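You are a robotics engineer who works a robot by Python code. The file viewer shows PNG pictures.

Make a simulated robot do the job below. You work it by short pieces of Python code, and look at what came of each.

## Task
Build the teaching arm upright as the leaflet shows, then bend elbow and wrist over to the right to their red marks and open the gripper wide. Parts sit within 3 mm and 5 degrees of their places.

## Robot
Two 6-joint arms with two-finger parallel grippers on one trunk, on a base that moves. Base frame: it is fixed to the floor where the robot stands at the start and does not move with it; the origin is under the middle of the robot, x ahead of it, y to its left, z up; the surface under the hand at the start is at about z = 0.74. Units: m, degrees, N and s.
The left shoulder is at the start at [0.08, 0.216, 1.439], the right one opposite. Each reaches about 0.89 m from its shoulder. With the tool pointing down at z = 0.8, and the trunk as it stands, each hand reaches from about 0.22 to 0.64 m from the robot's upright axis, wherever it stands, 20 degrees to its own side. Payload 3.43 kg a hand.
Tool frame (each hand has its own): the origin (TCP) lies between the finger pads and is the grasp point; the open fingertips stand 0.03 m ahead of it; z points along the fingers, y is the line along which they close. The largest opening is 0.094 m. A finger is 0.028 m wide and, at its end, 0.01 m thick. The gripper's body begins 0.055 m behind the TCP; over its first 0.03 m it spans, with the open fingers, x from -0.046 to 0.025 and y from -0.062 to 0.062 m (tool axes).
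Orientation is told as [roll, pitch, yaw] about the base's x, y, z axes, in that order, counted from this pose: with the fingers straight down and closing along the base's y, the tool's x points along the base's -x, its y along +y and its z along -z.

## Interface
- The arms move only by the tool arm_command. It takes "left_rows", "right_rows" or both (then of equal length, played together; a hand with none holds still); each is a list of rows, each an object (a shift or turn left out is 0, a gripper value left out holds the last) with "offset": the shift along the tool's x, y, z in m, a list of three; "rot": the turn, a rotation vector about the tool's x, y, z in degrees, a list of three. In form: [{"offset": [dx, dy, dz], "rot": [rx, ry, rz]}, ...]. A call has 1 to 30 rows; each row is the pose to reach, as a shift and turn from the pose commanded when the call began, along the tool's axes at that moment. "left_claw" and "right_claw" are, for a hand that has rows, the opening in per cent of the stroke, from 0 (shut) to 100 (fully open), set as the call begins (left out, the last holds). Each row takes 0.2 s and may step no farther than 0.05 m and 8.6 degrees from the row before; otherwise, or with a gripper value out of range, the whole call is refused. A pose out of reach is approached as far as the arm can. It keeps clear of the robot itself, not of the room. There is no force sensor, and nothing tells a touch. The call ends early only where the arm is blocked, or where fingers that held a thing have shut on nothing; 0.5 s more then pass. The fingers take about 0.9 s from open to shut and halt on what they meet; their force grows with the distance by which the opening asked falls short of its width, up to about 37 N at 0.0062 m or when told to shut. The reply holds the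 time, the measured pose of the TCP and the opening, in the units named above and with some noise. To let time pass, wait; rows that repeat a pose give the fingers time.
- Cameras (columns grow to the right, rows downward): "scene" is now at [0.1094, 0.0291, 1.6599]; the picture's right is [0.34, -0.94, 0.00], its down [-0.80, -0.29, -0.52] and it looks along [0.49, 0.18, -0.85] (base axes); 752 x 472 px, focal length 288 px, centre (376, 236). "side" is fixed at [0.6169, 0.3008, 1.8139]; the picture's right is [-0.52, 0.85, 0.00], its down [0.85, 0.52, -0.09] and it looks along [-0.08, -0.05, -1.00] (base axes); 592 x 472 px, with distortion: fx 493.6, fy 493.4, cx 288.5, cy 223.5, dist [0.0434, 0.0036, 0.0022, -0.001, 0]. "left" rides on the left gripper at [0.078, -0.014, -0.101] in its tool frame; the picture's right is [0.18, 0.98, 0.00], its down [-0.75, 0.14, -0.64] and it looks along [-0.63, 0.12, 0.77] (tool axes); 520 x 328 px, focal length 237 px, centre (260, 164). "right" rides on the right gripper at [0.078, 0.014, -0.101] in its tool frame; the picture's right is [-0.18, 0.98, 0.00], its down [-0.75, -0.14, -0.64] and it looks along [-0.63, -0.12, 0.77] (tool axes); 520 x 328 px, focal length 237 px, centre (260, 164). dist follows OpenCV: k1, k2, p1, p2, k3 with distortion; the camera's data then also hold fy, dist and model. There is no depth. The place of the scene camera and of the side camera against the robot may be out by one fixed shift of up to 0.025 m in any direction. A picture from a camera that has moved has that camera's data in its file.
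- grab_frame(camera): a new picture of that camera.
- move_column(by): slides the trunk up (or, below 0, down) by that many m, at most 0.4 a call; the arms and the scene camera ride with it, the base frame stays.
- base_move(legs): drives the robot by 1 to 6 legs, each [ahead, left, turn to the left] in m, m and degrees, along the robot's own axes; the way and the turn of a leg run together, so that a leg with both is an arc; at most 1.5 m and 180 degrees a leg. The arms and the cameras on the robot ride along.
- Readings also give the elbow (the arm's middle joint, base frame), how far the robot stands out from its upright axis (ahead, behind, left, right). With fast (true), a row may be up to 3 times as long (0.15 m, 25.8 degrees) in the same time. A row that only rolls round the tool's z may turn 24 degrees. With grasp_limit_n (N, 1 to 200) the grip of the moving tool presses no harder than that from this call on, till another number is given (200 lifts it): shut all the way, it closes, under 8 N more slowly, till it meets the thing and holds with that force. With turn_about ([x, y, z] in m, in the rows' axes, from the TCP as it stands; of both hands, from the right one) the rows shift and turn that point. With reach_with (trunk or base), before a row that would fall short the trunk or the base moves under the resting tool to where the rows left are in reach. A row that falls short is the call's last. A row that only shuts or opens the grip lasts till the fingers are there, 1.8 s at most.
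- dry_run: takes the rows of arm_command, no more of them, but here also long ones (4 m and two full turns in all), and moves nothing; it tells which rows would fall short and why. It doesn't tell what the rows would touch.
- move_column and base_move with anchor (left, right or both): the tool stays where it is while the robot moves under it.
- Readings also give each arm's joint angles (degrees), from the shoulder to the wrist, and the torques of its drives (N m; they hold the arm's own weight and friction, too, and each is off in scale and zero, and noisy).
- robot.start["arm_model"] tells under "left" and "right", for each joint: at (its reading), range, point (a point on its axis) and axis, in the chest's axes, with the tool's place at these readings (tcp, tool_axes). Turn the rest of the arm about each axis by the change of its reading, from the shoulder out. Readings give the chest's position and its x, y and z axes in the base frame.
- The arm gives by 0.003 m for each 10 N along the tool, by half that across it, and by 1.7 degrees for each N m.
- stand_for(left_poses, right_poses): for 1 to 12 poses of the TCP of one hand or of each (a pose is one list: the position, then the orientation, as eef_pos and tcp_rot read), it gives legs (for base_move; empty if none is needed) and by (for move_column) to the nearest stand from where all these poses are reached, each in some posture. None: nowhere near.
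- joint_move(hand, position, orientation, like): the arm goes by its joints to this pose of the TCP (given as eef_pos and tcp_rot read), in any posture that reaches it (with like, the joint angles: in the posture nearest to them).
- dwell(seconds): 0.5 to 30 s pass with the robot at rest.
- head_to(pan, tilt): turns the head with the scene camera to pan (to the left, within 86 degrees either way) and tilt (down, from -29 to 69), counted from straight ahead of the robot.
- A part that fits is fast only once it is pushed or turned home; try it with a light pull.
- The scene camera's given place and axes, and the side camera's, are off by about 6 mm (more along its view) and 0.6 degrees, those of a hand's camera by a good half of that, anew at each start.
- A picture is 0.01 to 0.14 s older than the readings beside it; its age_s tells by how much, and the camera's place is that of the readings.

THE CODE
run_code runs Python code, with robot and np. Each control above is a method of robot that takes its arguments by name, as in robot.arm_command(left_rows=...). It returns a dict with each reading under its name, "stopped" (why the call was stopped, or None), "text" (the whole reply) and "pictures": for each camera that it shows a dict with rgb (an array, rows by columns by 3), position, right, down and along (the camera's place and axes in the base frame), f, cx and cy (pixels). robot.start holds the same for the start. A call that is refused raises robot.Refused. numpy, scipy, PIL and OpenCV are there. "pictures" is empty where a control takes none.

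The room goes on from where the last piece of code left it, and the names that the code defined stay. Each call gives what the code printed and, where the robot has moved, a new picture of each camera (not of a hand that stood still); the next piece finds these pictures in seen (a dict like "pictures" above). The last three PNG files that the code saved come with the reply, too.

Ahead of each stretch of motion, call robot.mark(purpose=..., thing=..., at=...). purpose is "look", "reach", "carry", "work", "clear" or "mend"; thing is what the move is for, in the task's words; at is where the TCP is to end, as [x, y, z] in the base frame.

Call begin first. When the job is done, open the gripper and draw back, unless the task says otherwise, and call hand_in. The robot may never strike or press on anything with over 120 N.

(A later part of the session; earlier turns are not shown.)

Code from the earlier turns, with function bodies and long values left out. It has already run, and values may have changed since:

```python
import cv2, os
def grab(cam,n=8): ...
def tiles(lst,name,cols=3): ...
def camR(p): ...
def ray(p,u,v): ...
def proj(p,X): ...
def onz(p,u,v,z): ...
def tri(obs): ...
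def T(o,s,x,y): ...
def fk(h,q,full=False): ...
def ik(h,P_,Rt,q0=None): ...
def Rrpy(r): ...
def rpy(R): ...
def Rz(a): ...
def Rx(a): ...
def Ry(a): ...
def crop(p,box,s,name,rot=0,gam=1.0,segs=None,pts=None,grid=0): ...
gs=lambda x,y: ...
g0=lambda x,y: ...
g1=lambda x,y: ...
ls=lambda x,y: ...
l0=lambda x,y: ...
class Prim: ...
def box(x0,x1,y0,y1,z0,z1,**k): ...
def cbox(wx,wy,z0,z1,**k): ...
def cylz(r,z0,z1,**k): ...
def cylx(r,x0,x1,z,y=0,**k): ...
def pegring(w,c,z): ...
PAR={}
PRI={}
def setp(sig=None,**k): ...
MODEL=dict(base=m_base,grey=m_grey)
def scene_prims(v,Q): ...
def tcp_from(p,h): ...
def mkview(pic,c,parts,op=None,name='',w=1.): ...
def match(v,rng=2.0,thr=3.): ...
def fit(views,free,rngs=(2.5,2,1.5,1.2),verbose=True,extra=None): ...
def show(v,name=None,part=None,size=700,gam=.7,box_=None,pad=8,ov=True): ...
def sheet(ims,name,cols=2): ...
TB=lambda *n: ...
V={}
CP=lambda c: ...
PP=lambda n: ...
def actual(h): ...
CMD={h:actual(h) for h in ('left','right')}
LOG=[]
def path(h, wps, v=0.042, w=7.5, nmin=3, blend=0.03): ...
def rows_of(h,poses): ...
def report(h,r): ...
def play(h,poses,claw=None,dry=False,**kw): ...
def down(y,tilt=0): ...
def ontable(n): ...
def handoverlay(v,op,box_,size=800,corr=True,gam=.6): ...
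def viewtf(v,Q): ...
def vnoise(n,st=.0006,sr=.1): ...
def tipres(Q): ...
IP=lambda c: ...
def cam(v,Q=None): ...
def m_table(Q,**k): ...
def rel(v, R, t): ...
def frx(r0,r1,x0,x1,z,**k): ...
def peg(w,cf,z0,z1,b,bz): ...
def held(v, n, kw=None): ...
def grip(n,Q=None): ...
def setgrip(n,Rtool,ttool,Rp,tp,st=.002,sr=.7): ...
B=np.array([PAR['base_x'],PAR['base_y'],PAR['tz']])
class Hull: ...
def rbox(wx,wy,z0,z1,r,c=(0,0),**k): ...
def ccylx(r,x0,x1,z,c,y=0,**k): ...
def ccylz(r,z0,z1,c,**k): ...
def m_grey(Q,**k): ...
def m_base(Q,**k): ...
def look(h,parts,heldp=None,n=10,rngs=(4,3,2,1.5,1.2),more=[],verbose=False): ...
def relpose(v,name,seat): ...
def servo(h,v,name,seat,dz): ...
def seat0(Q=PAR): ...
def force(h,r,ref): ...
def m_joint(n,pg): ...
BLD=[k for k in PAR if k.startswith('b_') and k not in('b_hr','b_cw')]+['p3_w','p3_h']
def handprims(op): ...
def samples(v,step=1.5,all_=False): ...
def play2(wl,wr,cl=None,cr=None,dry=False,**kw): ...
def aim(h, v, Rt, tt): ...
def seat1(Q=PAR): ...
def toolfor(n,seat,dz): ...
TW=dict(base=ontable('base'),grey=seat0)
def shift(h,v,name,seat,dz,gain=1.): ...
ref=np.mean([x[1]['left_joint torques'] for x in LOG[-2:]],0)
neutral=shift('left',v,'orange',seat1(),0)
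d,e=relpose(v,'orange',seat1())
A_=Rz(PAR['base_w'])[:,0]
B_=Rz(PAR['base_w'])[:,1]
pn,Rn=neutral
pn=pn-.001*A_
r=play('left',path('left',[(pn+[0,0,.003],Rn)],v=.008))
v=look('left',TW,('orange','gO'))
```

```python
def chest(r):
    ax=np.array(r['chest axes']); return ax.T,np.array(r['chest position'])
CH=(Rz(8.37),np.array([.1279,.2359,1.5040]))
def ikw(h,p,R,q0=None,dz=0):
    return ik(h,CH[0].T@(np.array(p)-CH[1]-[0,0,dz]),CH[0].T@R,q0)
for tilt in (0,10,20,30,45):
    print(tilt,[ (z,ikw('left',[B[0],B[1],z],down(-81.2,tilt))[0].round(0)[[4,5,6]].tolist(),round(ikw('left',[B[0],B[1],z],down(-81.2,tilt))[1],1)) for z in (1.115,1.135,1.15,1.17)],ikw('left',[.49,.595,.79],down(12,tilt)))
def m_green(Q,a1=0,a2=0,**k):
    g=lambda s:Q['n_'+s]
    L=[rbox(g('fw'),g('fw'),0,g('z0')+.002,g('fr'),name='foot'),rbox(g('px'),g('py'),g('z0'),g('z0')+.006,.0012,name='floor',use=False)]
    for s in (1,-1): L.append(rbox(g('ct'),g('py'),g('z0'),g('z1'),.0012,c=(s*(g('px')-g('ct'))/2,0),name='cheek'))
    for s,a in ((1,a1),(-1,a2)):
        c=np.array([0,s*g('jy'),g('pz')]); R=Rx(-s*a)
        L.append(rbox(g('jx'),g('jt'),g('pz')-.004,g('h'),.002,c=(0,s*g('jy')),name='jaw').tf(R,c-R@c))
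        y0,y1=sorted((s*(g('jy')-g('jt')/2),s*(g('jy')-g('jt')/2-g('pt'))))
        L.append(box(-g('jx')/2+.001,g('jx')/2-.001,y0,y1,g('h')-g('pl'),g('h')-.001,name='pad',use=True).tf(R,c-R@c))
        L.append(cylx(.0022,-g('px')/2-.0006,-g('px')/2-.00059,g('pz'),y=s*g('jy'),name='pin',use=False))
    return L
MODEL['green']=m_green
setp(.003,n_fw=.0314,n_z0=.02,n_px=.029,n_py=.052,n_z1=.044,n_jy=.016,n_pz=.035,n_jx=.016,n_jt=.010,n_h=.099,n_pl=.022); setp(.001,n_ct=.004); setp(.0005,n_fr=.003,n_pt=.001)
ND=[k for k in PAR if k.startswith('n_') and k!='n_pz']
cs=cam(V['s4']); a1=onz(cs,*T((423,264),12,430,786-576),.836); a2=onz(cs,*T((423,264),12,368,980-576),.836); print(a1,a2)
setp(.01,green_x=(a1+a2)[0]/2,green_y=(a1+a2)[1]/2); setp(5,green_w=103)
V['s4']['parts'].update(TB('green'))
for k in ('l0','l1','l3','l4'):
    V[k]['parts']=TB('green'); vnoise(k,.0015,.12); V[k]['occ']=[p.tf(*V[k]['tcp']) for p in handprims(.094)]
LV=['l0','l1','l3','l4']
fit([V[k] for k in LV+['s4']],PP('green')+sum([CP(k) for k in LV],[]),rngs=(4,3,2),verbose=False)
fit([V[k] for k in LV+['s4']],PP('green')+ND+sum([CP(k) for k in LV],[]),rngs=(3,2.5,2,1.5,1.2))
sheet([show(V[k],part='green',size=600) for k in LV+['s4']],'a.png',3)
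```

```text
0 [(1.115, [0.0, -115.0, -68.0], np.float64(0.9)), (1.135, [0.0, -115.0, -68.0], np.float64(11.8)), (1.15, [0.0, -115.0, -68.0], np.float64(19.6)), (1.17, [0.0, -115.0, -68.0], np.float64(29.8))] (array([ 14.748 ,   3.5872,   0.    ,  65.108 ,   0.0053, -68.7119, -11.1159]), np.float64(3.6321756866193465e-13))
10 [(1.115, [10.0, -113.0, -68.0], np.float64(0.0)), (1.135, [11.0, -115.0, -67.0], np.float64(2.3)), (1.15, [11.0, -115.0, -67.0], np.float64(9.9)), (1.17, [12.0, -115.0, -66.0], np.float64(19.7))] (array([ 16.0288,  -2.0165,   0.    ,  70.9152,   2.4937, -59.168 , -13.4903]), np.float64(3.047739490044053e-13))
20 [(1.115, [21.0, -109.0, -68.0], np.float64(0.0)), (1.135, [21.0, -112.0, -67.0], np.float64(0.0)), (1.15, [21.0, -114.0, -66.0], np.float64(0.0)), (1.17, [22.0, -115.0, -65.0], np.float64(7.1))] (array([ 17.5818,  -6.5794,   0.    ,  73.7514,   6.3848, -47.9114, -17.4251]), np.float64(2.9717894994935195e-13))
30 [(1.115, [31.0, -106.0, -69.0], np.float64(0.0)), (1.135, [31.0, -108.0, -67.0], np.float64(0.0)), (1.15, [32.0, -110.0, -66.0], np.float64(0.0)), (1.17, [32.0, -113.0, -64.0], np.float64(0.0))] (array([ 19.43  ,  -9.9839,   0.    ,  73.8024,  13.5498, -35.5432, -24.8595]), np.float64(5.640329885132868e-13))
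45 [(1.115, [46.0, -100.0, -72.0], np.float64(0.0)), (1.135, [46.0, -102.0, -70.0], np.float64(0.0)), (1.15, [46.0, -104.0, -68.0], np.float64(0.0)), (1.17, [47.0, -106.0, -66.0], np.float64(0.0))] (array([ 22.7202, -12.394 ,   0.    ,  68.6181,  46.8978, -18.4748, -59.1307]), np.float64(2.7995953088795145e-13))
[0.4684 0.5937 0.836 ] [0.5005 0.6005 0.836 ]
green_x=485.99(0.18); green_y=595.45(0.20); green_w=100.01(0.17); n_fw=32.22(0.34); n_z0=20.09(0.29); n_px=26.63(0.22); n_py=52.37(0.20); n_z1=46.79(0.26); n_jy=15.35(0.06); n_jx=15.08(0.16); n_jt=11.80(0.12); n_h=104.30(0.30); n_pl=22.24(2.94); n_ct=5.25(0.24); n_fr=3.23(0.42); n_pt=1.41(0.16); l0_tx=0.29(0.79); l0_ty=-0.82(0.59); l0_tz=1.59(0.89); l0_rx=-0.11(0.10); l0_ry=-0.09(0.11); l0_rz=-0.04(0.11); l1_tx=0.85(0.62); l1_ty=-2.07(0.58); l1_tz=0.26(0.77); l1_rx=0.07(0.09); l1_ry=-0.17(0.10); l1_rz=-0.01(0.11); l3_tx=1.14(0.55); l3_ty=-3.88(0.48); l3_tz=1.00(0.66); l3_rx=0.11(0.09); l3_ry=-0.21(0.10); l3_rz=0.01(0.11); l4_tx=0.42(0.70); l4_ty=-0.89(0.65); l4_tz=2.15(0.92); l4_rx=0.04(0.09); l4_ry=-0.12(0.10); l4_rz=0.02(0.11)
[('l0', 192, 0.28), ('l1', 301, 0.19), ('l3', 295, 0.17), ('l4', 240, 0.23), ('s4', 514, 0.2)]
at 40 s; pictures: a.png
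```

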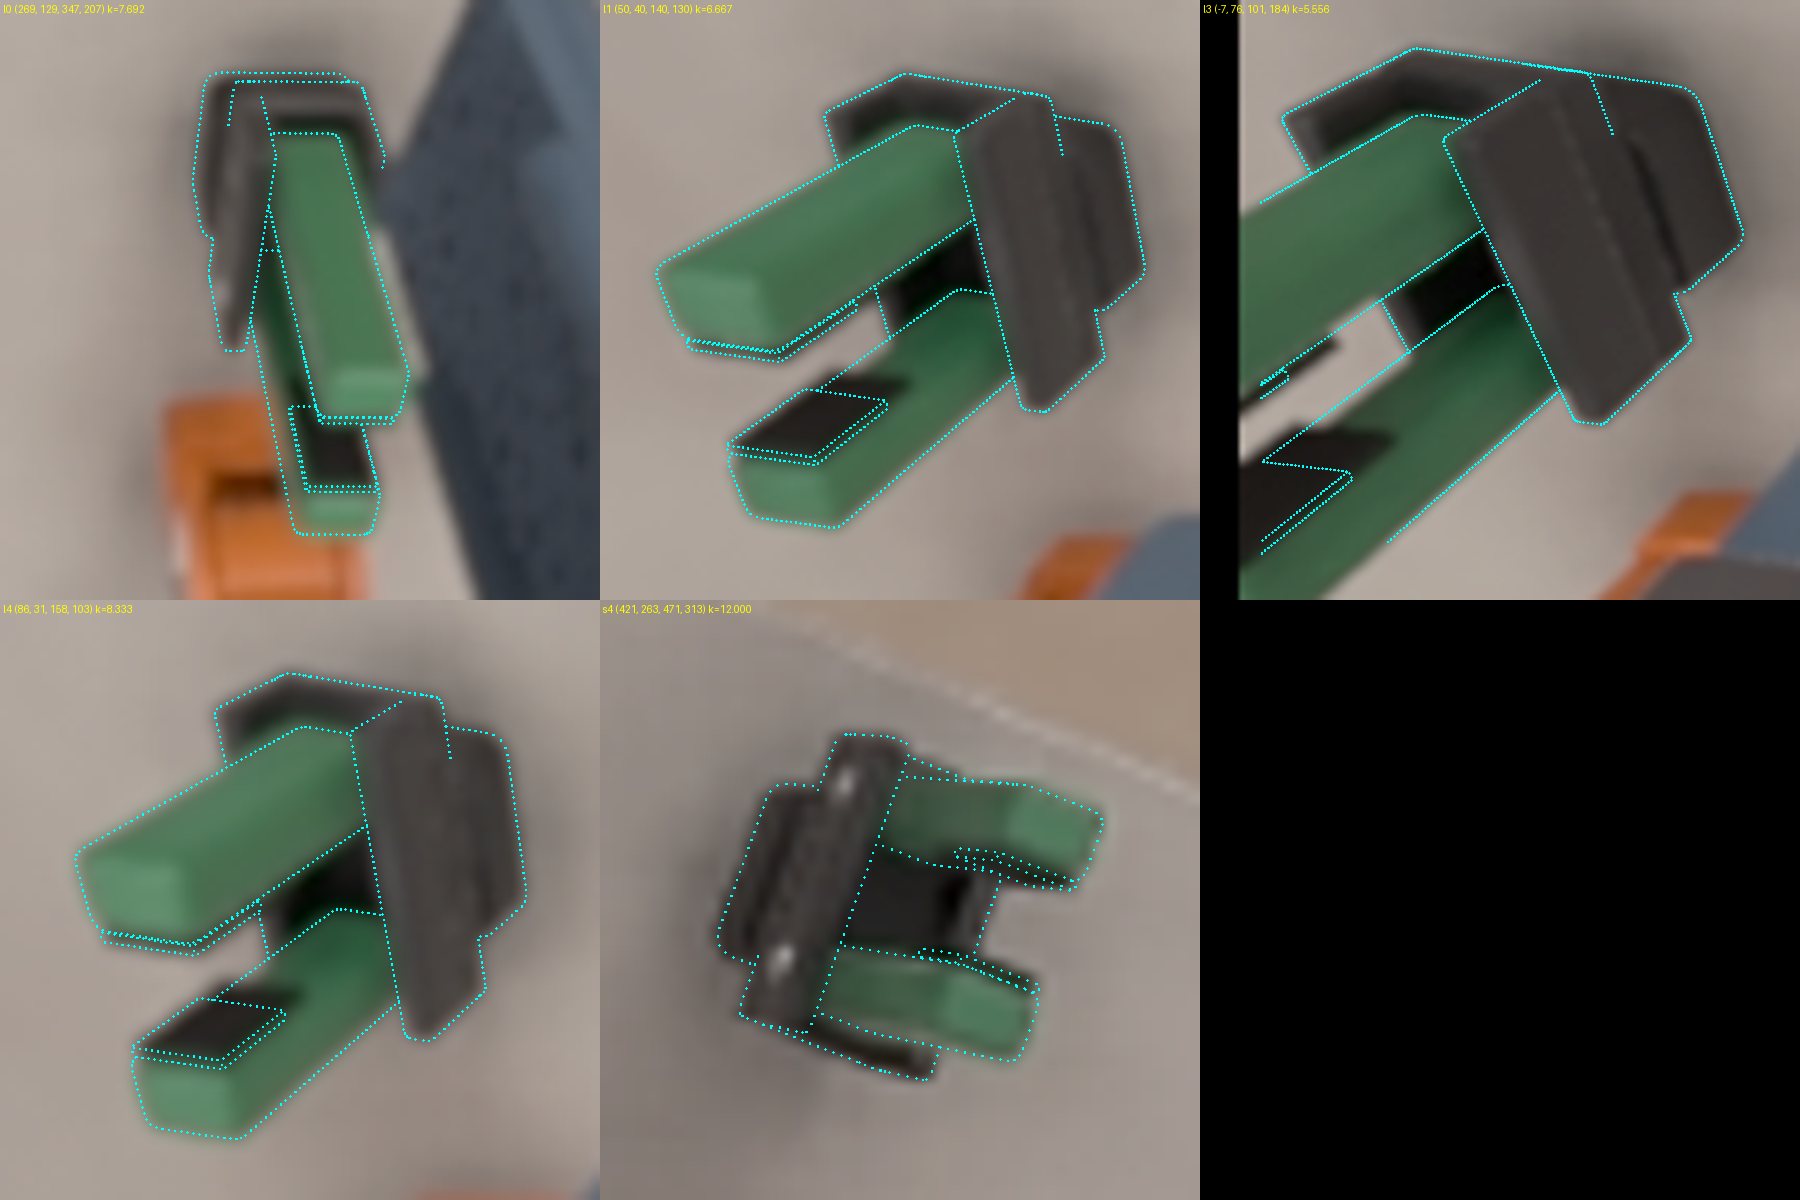

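```python
setp(.001,n_pl=.028)
robot.mark(purpose='clear',thing='orange elbow part of the teaching arm',at=[.69,.40,1.04])
r=play('left',[(pn+[0,0,.0005],Rn)],claw=70); assert r['left_opening']>.055
vo=look('left',dict(TW,orange=seat1),rngs=None)
Rgr=down(PAR['green_w']-90,25); u_=Rz(PAR['green_w']-90)[:,0]
ggp=ontable('green')(PAR)[1]+[0,0,.057]-.009*u_; gh=ggp-.10*Rgr[:,2]
vr=look('right',TB('blue'),verbose=True)
gb=aim('right',vr,down(PAR['blue_w']+90),ontable('blue')(PAR)[1]+[0,0,.061]); print(gb[0])
p0,R_=CMD['left']
wl=[(p0+[0,0,.03]+.012*B_,R_),(p0+[0,0,.055]+.075*B_,R_),(gh+[.02,-.01,.04],down(5,23)),(gh,Rgr)]
play2(wl,[gb],dry=True,blend=.015)
assert np.hypot(PAR[vr['name']+'_tx'],PAR[vr['name']+'_ty'])<.004
robot.mark(purpose='reach',thing='blue wrist part of the teaching arm',at=gb[0].tolist())
r=play2(wl,[gb],cr=70,blend=.015)
vr2=look('right',TB('blue'),verbose=True); vg=look('left',TB('green'),verbose=True)
sheet([show(vr2),show(vg)],'a.png')
```

```text
left t 41.5 stopped None | cmd [0.6914 0.3428 0.9507] [  0.57   0.18 -81.1 ] | act [0.6885 0.3406 0.9511] [  0.58  -0.01 -81.35] | read [0.6883, 0.3416, 0.9512] [0.7, 0.1, -81.4] open 0.066
   q [-21.5, 29.3, 0.0, 58.5, -0.3, -87.3, -68.2] tau [0.08, 16.23, -0.16, 6.76, -0.03, 0.03, 0.0]
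r16_tx=0.87(0.24); r16_ty=1.78(0.13); r16_tz=1.02(0.39); r16_rx=0.05(0.08); r16_ry=-0.02(0.08); r16_rz=0.01(0.09)
[('r16', 307, 0.19)]
[0.5733 0.0107 0.7991]
18 left hand would fall short: row 18 (row 18: the arm would meet the robot's body; short by 0.011 m and 1.0 degrees; the last pose is in reach with the trunk moved by -0.2 m; with reach_with the robot looks for a place from which the rows are in reach)
left t 45.6 stopped None | cmd [0.4355 0.5865 0.8848] [ -0.   -25.    10.01] | act [0.4359 0.5837 0.8865] [  0.18 -25.1    9.52] | read [0.4339, 0.585, 0.8866] [0.2, -25.1, 9.5] open 0.066
   q [23.8, -22.3, 0.0, 104.2, 10.8, -58.9, -26.3] tau [-0.07, 1.73, -0.25, 6.39, 0.13, 0.64, -0.02]
right t 45.6 stopped None | cmd [0.5733 0.0107 0.7991] [0.   0.   4.23] | act [0.573  0.0094 0.7995] [-0.02 -0.    4.37] | read [0.5711, 0.009, 0.7998] [0.0, 0.1, 4.5] open 0.0658
   q [12.5, 1.4, 0.0, 69.7, 0.0, -71.2, -8.6] tau [-0.16, 7.24, -0.42, 6.76, 0.1, -0.08, -0.03]
r17_tx=-0.26(0.12); r17_ty=1.09(0.03); r17_tz=1.04(0.12); r17_rx=0.09(0.06); r17_ry=-0.11(0.07); r17_rz=-0.04(0.09)
[('r17', 393, 0.21)]
l20_tx=-0.86(0.34); l20_ty=-1.61(0.17); l20_tz=0.19(0.23); l20_rx=0.02(0.07); l20_ry=0.04(0.09); l20_rz=0.07(0.09)
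[('l20', 367, 0.28)]
at 46 s; pictures: scene, right, left, side, a.png
```

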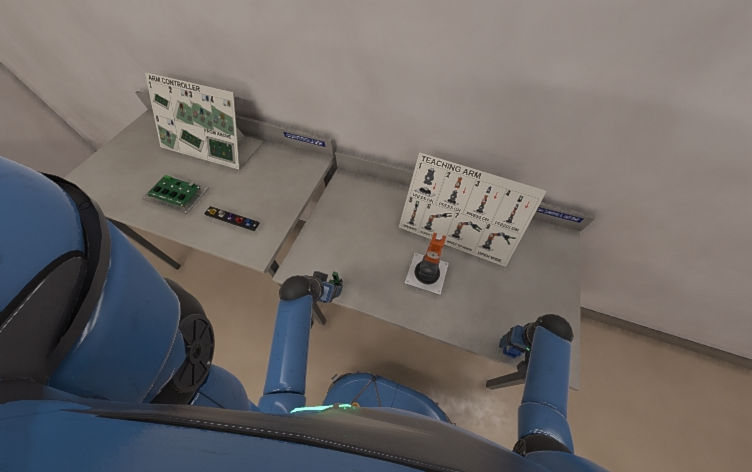

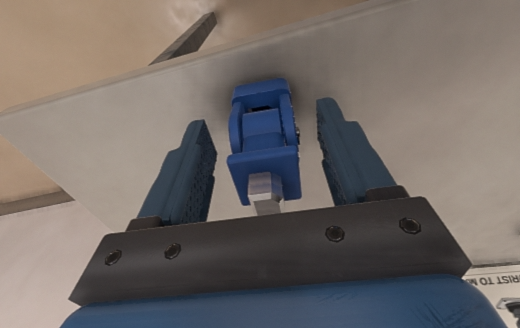

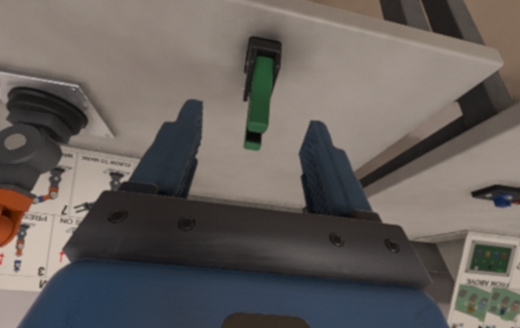

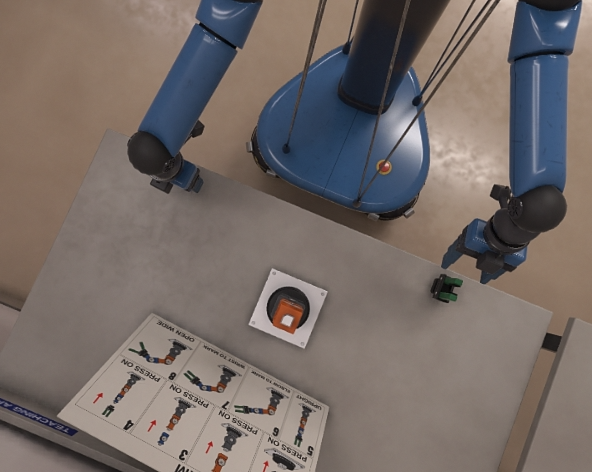

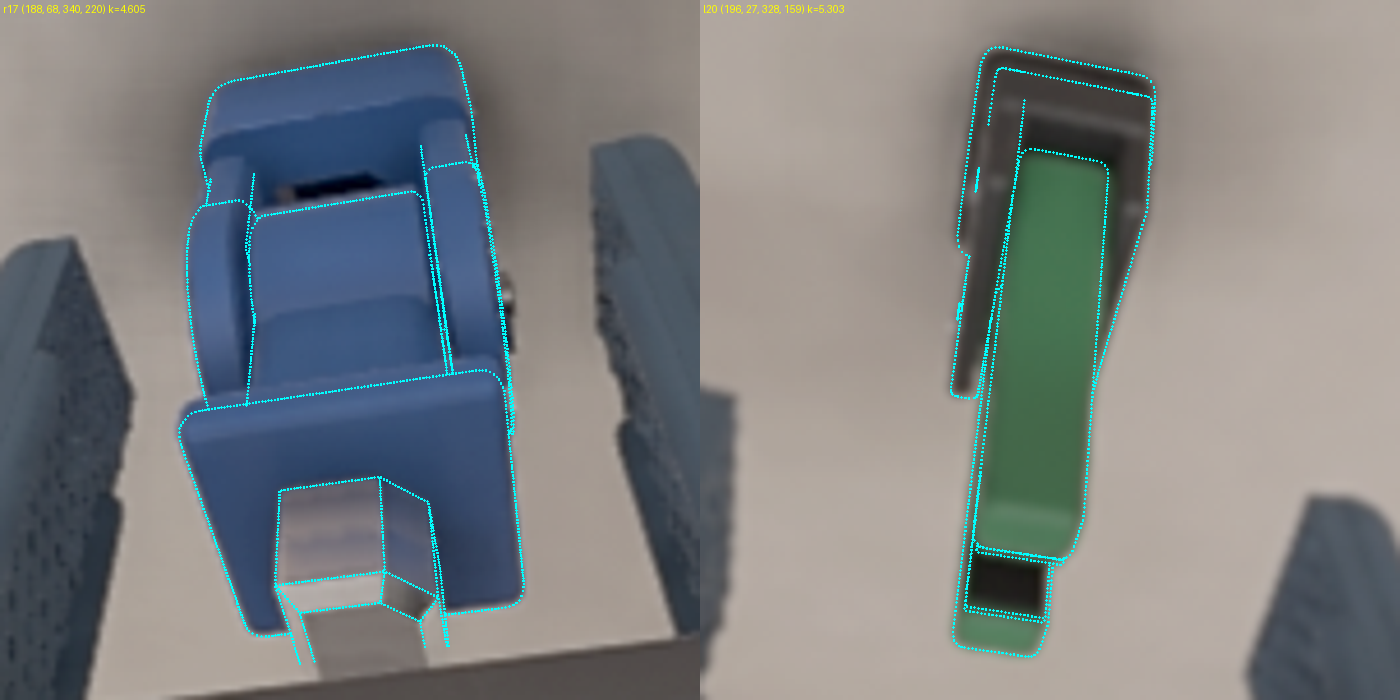

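```python
fit([V['s4'],V['r0'],V['r15'],vr2],PP('blue')+BLD+CP('r15')+CP(vr2['name']),rngs=(2,2,1.5,1.2))
A,b=viewtf(vr2,PAR); R,t=vr2['tcp']; d=(A@R).T@(ontable('blue')(PAR)[1]-(A@t+b)); print('part in tool',d)
p,Rc=CMD['right']; g=(p+Rc@[0,d[1]*.8,0],Rc)
r=play('right',[g],claw=0)
setgrip('gB',down(90),np.array([0,0,d[2]]),np.eye(3),np.zeros(3))
v=look('right',{},('blue','gB'),verbose=True); print(grip('gB')[1])
# tower with small seating errors and joint angles
for n in ('e0','e1','e2','e3'): vnoise(n,.0004,.25)
setp(1.,elb=0,wri=0,jaw1=0,jaw2=0)
def E(n,Q,R,t): return R@cv2.Rodrigues(np.radians([Q[f'{n}_r{i}'] for i in 'xyz']))[0],t+R@[Q[f'{n}_t{i}'] for i in 'xyz']
def t_grey(Q=PAR): return E('e0',Q,*seat0(Q))
def seat1(Q=PAR): R,t=t_grey(Q); return R,t+R@[0,0,Q['g_h']]
def t_orange(Q=PAR): return (*E('e1',Q,*seat1(Q)),dict(ang=Q['elb']))
def seat2(Q=PAR): R,t,_=t_orange(Q); R2=R@Rx(Q['elb']); return R2,t+R@[0,0,Q['o_z']]+R2@[0,0,Q['o_h']-Q['o_z']]
def t_blue(Q=PAR): return (*E('e2',Q,*seat2(Q)),dict(ang=Q['wri']))
def seat3(Q=PAR): R,t,_=t_blue(Q); R2=R@Rx(Q['wri']); return R2,t+R@[0,0,Q['b_z']]+R2@[0,0,Q['b_h']-Q['b_z']]
def t_green(Q=PAR): return (*E('e3',Q,*seat3(Q)),dict(a1=Q['jaw1'],a2=Q['jaw2']))
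TW=dict(base=ontable('base'),grey=t_grey,orange=t_orange)
V['s6']=mkview(grab('side',5),'side',dict(TW),name='s6'); vo['parts']=dict(TW); vg['parts'].update(TW); V['s5']['parts']=dict(base=ontable('base'),grey=t_grey); V['r8']['parts']['grey']=t_grey
fit([vo],CP(vo['name']),rngs=(4,3,2),verbose=False)
fit([V['s6'],V['s5'],vo,vg,V['r8']],CP('e0')+CP('e1')+['elb']+CP(vo['name'])+CP(vg['name'])+CP('r8')+PP('green'),rngs=(3,2,2,1.5))
print('seat2 vs axis',Rz(PAR['base_w']).T@(seat2()[1]-seat0()[1]))
sheet([show(v,size=600),show(V['s6'],size=600),show(vg,part='base,grey,orange',size=600),show(vo,size=600)],'a.png')
```

```text
blue_x=573.21(0.12); blue_y=11.75(0.10); blue_w=-85.69(0.15); b_fw=37.53(0.24); b_fh=22.47(1.21); b_z=42.35(0.42); b_co=35.06(0.14); b_ci=22.63(0.17); b_r=17.36(0.17); b_dr=16.68(0.33); b_nx=19.87(0.21); b_ny=25.10(0.87); b_h=79.73(0.31); b_tw=31.45(0.11); b_fr=4.04(0.42); b_tr=2.00(0.19); b_tt=6.25(0.26); b_dt=0.09(0.07); p3_w=14.09(0.10); p3_h=14.98(0.15); r15_tx=1.35(0.17); r15_ty=1.32(0.13); r15_tz=0.55(0.25); r15_rx=-0.03(0.04); r15_ry=0.00(0.07); r15_rz=0.04(0.03); r17_tx=-0.10(0.20); r17_ty=1.04(0.10); r17_tz=0.93(0.30); r17_rx=0.05(0.06); r17_ry=-0.02(0.09); r17_rz=-0.02(0.09)
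[('s4', 520, 0.2), ('r0', 1427, 0.08), ('r15', 486, 0.18), ('r17', 441, 0.15)]
part in tool [-0.0004  0.0012  0.0633]
right t 46.6 stopped None | cmd [0.5732 0.0116 0.7991] [0.   0.   4.23] | act [0.572  0.0113 0.7982] [0.02 0.14 4.46] | read [0.5718, 0.0113, 0.798] [0.0, 0.1, 4.5] open 0.0376
   q [12.2, 1.6, 0.0, 69.3, 0.0, -71.0, -8.3] tau [-1.14, 7.62, -0.16, 7.28, 0.05, -0.07, 0.06]
r18_tx=0.00(1.10); r18_ty=-0.00(1.10); r18_tz=-0.00(1.10); r18_rx=0.00(0.10); r18_ry=0.00(0.10); r18_rz=0.00(0.10); gB_tx=0.40(0.10); gB_ty=-0.10(0.04); gB_tz=-1.87(0.12); gB_rx=-0.00(0.10); gB_ry=0.35(0.09); gB_rz=0.32(0.19)
[('r18', 401, 0.22)]
[ 0.0008 -0.0001  0.0614]
e0_tx=-0.18(0.13); e0_ty=0.13(0.10); e0_tz=-0.10(0.15); e0_rx=0.11(0.08); e0_ry=0.01(0.09); e0_rz=-0.09(0.14); e1_tx=0.15(0.14); e1_ty=0.45(0.15); e1_tz=-0.72(0.23); e1_rx=0.14(0.17); e1_ry=-0.19(0.10); e1_rz=-0.14(0.16); elb=0.08(0.26); l19_tx=1.25(0.13); l19_ty=0.39(0.16); l19_tz=-0.25(0.20); l19_rx=0.16(0.05); l19_ry=-0.27(0.04); l19_rz=0.21(0.07); l20_tx=-0.72(0.54); l20_ty=0.43(0.48); l20_tz=0.41(0.21); l20_rx=0.08(0.05); l20_ry=-0.05(0.06); l20_rz=0.00(0.08); r8_tx=-0.70(0.26); r8_ty=-1.95(0.22); r8_tz=-2.38(0.26); r8_rx=0.13(0.05); r8_ry=-0.10(0.05); r8_rz=0.06(0.03); green_x=486.69(0.49); green_y=597.59(0.42); green_w=99.37(0.17)
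[('s6', 639, 0.25), ('s5', 557, 0.24), ('l19', 961, 0.24), ('l20', 831, 0.26), ('r8', 772, 0.24)]
seat2 vs axis [-0.0004 -0.0002  0.2162]
at 47 s; pictures: scene, right, side, a.png
```

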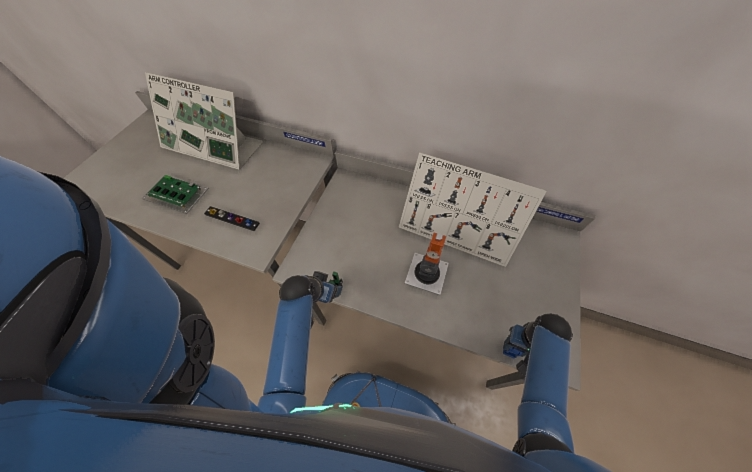

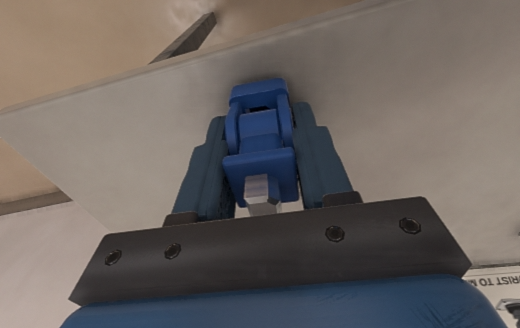

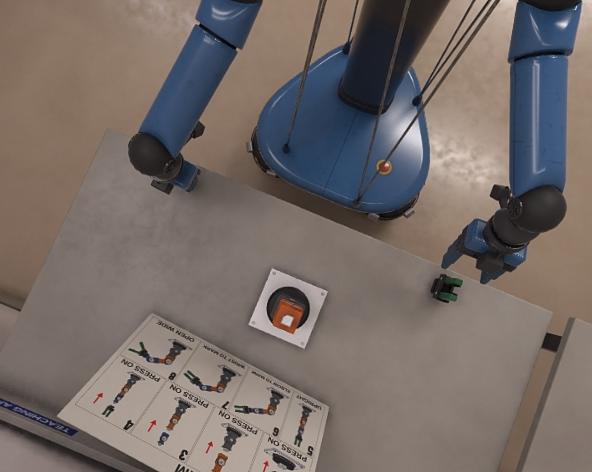

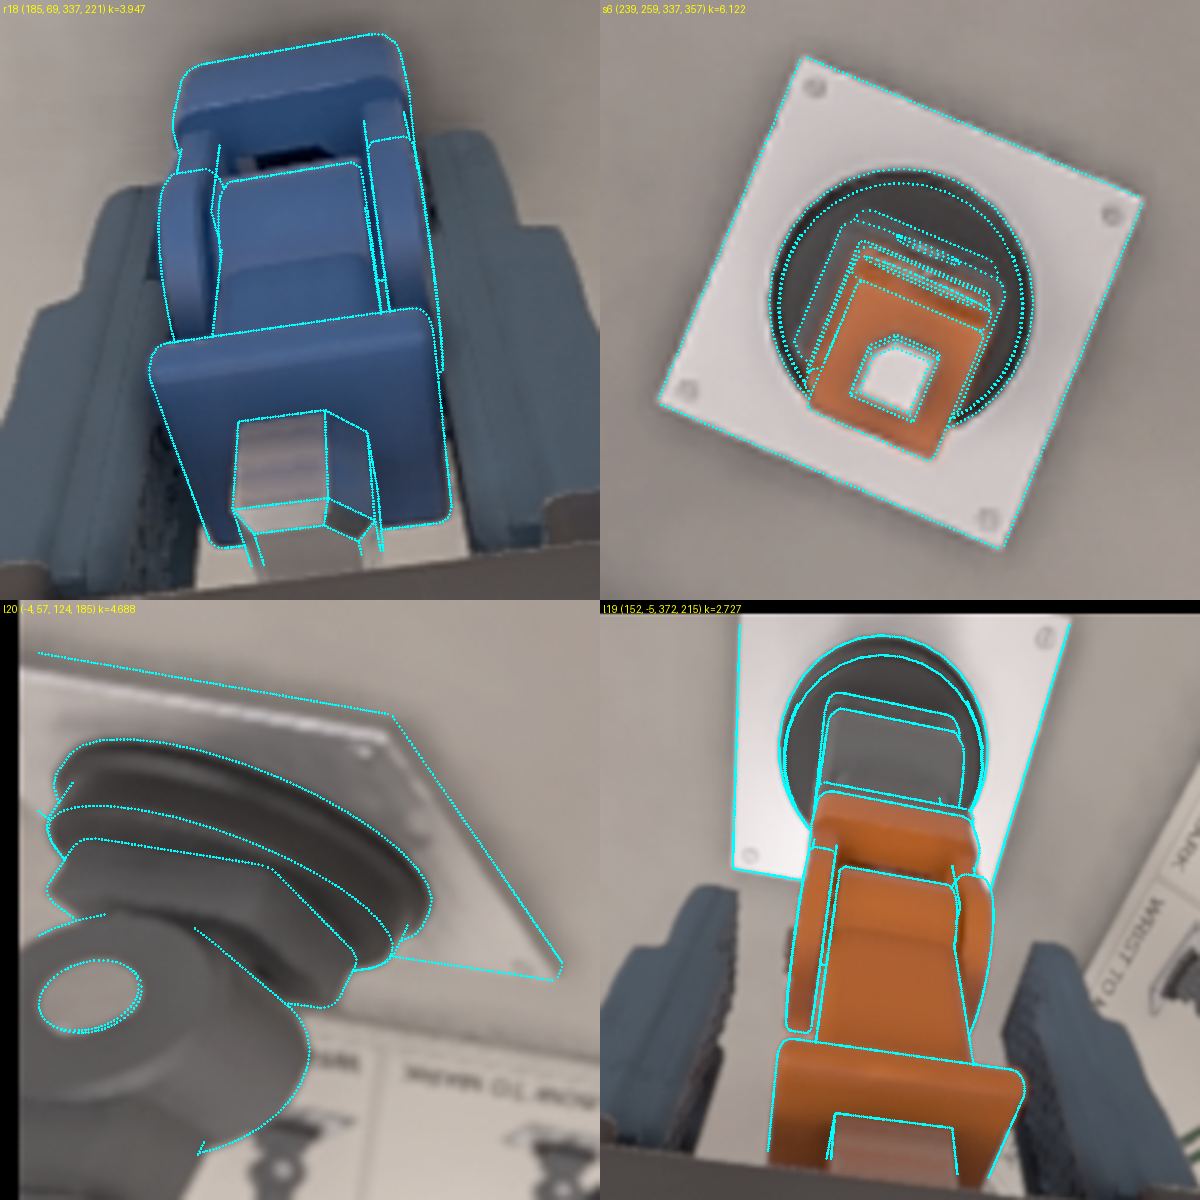

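```python
def ok(h,poses):
    t=robot.dry_run(**{h+'_rows':rows_of(h,poses)})['text']; print(len(poses),t); assert t.startswith('every row')
hov=seat2()[1]+[0,0,.024+.0614]+[.001,.001,0]; Rh=down(PAR['base_w']+90); p0,R_=CMD['right']
ps=path('right',[(p0+[0,0,.04],R_),(np.array([.665,.21,1.06]),down(70)),(hov+[-.002,-.012,.02],down(95)),(hov,Rh)],v=.042,blend=.025)
ok('right',ps)
robot.mark(purpose='carry',thing='blue wrist part of the teaching arm',at=(seat2()[1]+[0,0,.0614]).tolist())
r=play('right',ps)
for k in CP('gB'): PRI[k]=PAR[k]
v=look('right',TW,('blue','gB'),rngs=(5,4,3,2,1.5,1.2),verbose=True); relpose(v,'blue',seat2()); print(grip('gB')[1])
sheet([show(v,size=900),show(v,size=900,ov=False)],'a.png')
```

```text
16 every row is in reach
right t 50.3 stopped None | cmd [0.6915 0.3437 1.0675] [ 0.   0.  98.8] | act [0.6891 0.3433 1.0652] [-0.18 -0.17 98.65] | read [0.6877, 0.3429, 1.0656] [-0.2, 0.0, 98.8] open 0.0373
   q [-26.2, 33.2, 0.0, 72.5, 0.0, -105.5, -64.2] tau [-0.42, 16.69, -0.43, 8.09, 0.05, -0.11, -0.03]
r19_tx=-0.44(0.12); r19_ty=-0.21(0.21); r19_tz=-1.49(0.38); r19_rx=-0.14(0.04); r19_ry=-0.03(0.03); r19_rz=-0.00(0.08); gB_tx=0.34(0.10); gB_ty=-0.20(0.03); gB_tz=-1.82(0.12); gB_rx=0.25(0.08); gB_ry=0.48(0.07); gB_rz=0.56(0.17)
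[('r19', 912, 0.2)]
r19 blue vs seat mm [-1.04 -0.01 20.11] deg [-0.79 -0.26 -0.48] | view corr mm [np.float64(-0.4), np.float64(-0.2), np.float64(-1.5)]
[ 0.0009 -0.0005  0.0615]
at 50 s; pictures: scene, right, side, a.png
```

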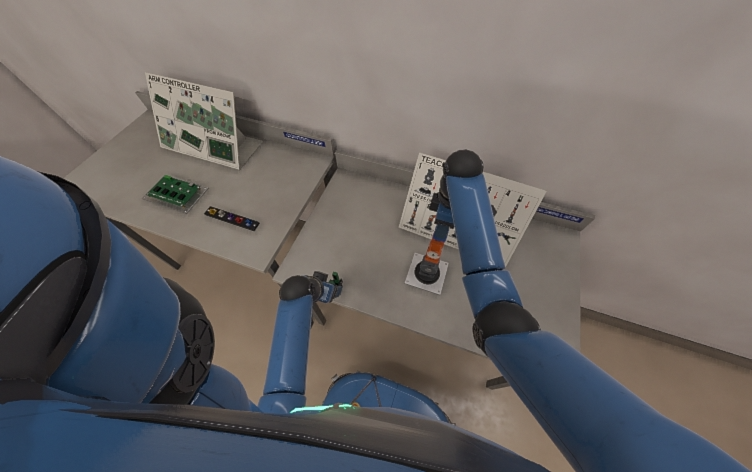

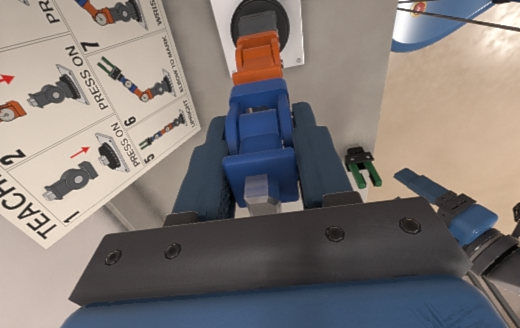

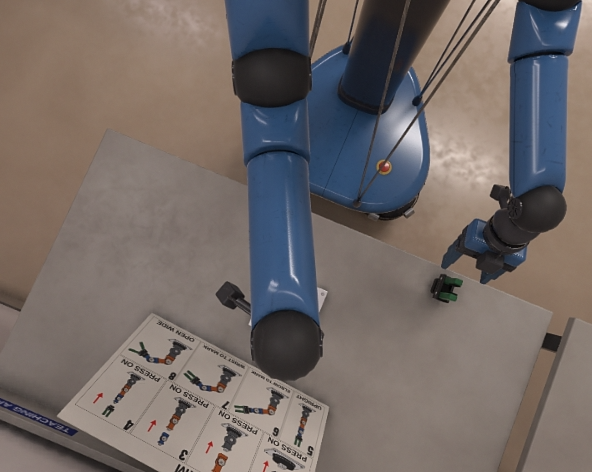

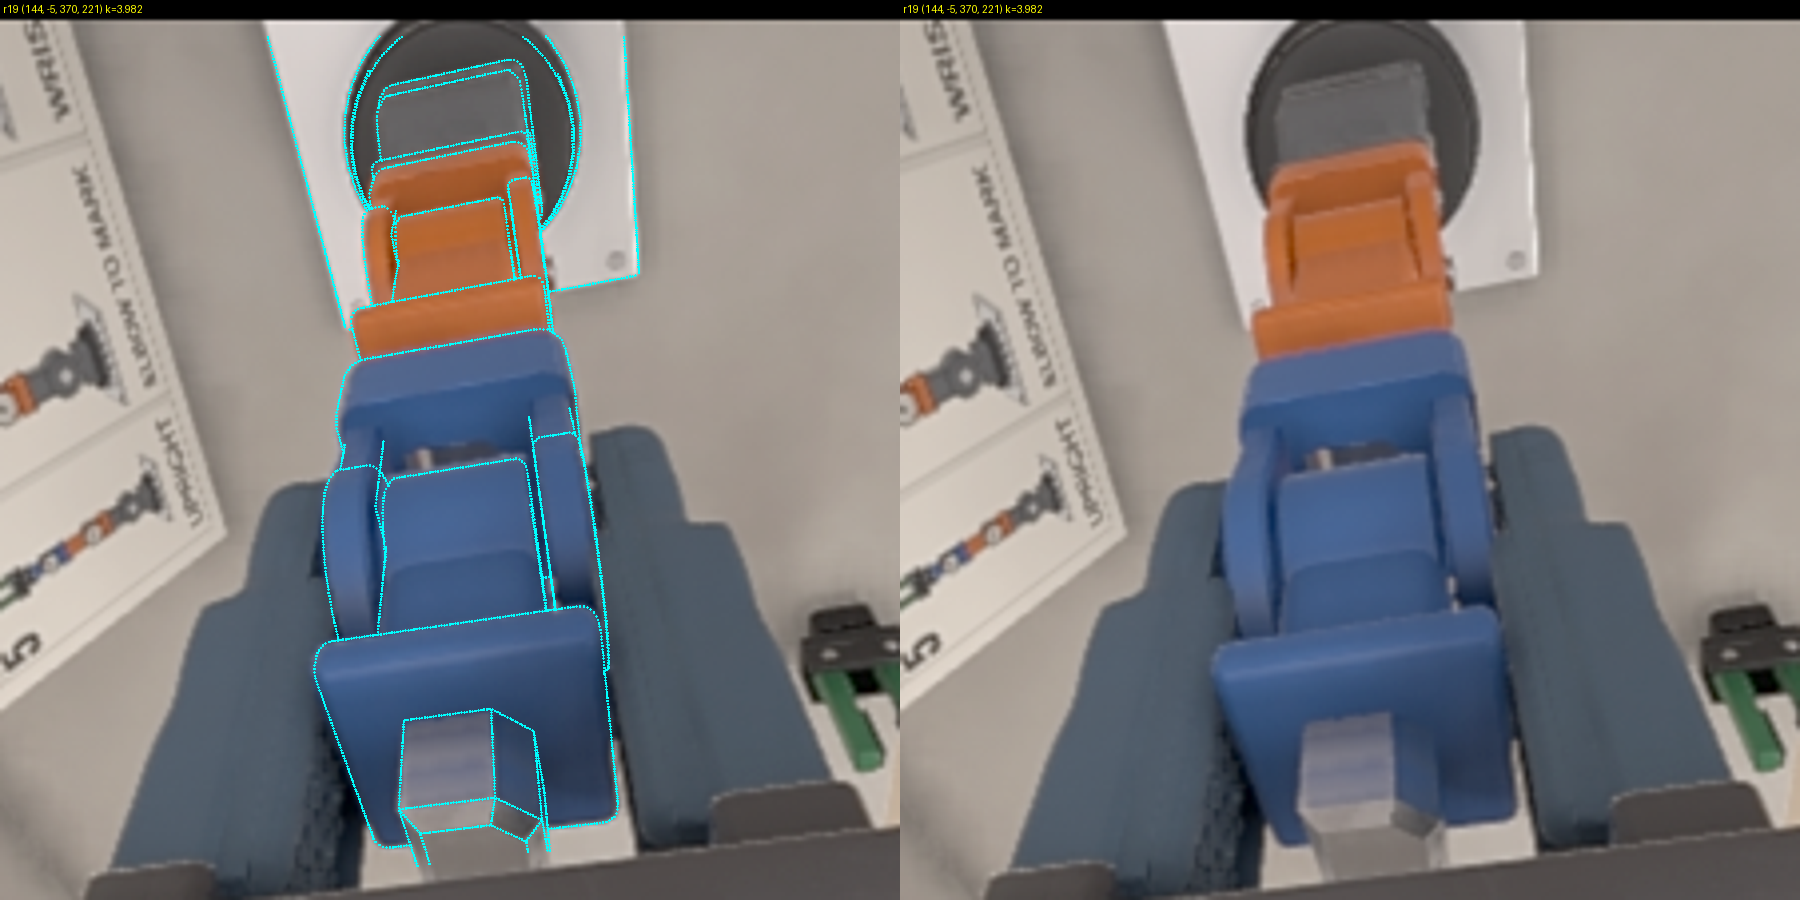

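```python
ref=np.array(LOG[-1][1]['right_joint torques'])
pn,Rn=servo('right',v,'blue',seat2(),0); pn=pn-.0003*A_-.0002*B_
robot.mark(purpose='work',thing='press the blue wrist part onto the orange peg',at=pn.tolist())
r=play('right',[(pn+[0,0,z],Rn) for z in (.018,.015,.011,.006,.001,-.002)]); force('right',r,ref)
v=look('right',TW,('blue','gB'),more=['elb']); d,e=relpose(v,'blue',seat2()); print(grip('gB')[1],PAR['elb'])
show(v,'a.png')
```

```text
right t 51.9 stopped None | cmd [0.6927 0.3429 1.0454] [ 0.25 -0.79 99.28] | act [0.691  0.3446 1.0443] [ 0.34 -0.87 99.26] | read [0.6896, 0.342, 1.0456] [0.3, -1.0, 99.5] open 0.0373
   q [-25.6, 33.2, 0.0, 68.8, 1.0, -101.9, -65.2] tau [0.8, 17.26, -0.2, 7.05, -0.64, 0.08, -0.11]
   force on tool (ahead,left,up) [-2.4  2.5  1.2] dtau [ 1.22  0.57 -1.04 -0.69  0.19 -0.08]
r20 blue vs seat mm [ 0.78  2.2  -0.51] deg [-0.91  0.32  0.32] | view corr mm [np.float64(-0.0), np.float64(-0.5), np.float64(-1.2)]
[ 0.0007 -0.0004  0.0615] 0.8701453013606076
at 52 s; pictures: scene, right, side, a.png
```

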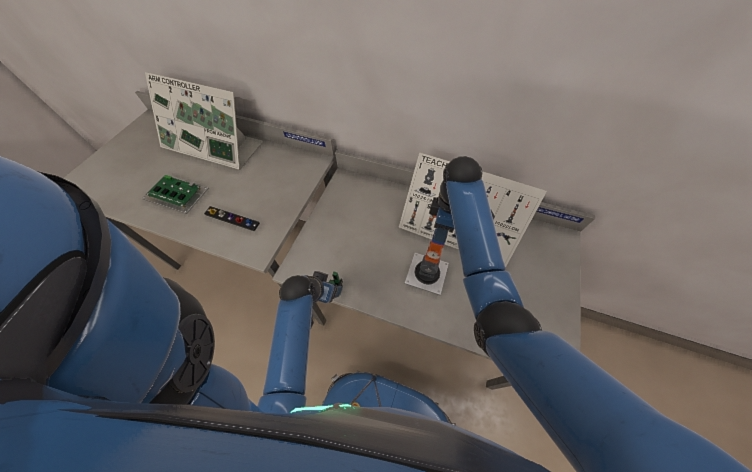

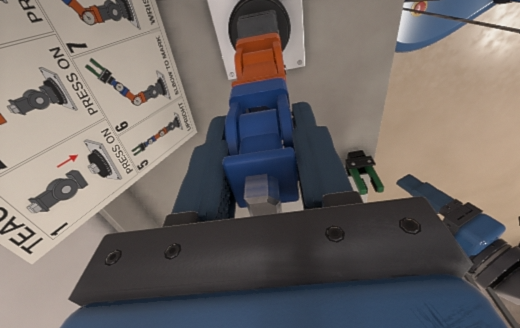

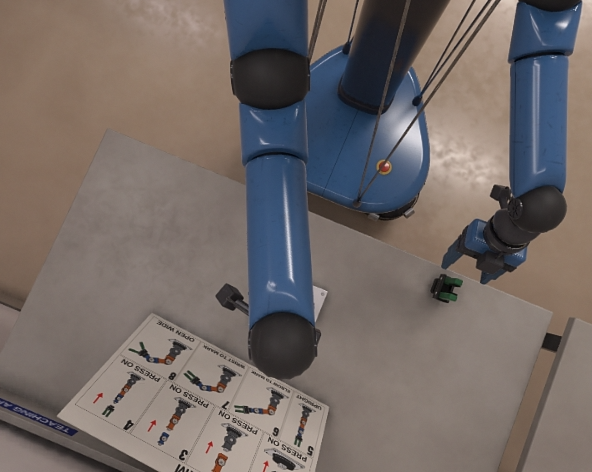

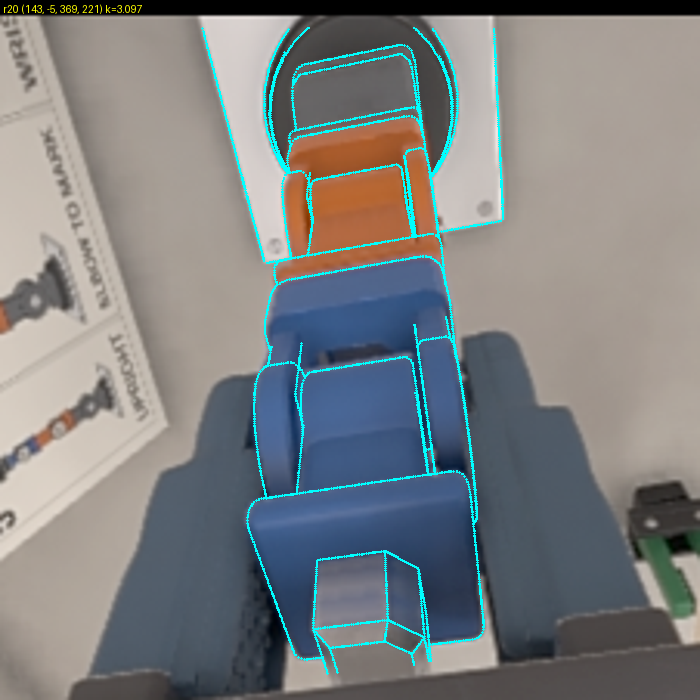

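```python
PAR['elb']=0.08
pn=pn+[0,0,-.0015]-.0005*A_-.0003*B_
r=play('right',path('right',[(pn+[0,0,-.0075]-.0005*A_,Rn)],v=.004)); force('right',r,ref)
v=look('right',TW,('blue','gB')); d1,e=relpose(v,'blue',seat2()); print(grip('gB')[1])
robot.mark(purpose='work',thing='try the blue wrist part with a light pull',at=pn.tolist())
r=play('right',path('right',[(pn+[0,0,.003],Rn)],v=.008)); force('right',r,ref)
v=look('right',TW,('blue','gB')); d2,e=relpose(v,'blue',seat2()); print(grip('gB')[1])
sheet([show(v,box_=(215,20,305,110)),show(v,box_=(215,20,305,110),ov=False)],'a.png')
```

```text
right t 52.9 stopped None | cmd [0.6918 0.3425 1.0384] [ 0.25 -0.79 99.28] | act [0.6906 0.3438 1.0414] [-0.03 -0.97 99.27] | read [0.6895, 0.344, 1.0424] [0.0, -0.9, 99.3] open 0.0373
   q [-25.7, 33.0, 0.0, 68.5, 0.9, -101.1, -65.2] tau [0.87, 11.72, -0.15, 4.19, -0.49, 0.05, -0.03]
   force on tool (ahead,left,up) [-1.9  1.8 10.9] dtau [ 1.29 -4.97 -3.9  -0.54  0.16  0.  ]
r21 blue vs seat mm [ 0.49  0.64 -3.38] deg [-0.1  -0.11  0.17] | view corr mm [np.float64(-0.2), np.float64(-0.3), np.float64(-1.3)]
[ 0.001  -0.0005  0.0614]
right t 53.8 stopped None | cmd [0.6923 0.3425 1.0489] [ 0.25 -0.79 99.28] | act [0.6893 0.3438 1.0437] [ 0.16 -0.81 99.25] | read [0.6895, 0.3425, 1.0436] [0.2, -0.7, 99.4] open 0.0355
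   q [-25.7, 32.9, 0.0, 69.1, 0.7, -101.8, -65.1] tau [1.04, 21.35, -0.6, 10.1, -0.3, -0.18, -0.01]
   force on tool (ahead,left,up) [-0.6  1.9 -8. ] dtau [ 1.46  4.66  2.01 -0.35 -0.07  0.02]
r22 blue vs seat mm [ 0.48  0.62 -3.43] deg [-0.09 -0.06  0.25] | view corr mm [np.float64(1.3), np.float64(-0.8), np.float64(-1.8)]
[ 0.0002 -0.0006  0.0632]
at 54 s; pictures: scene, side, a.png
```

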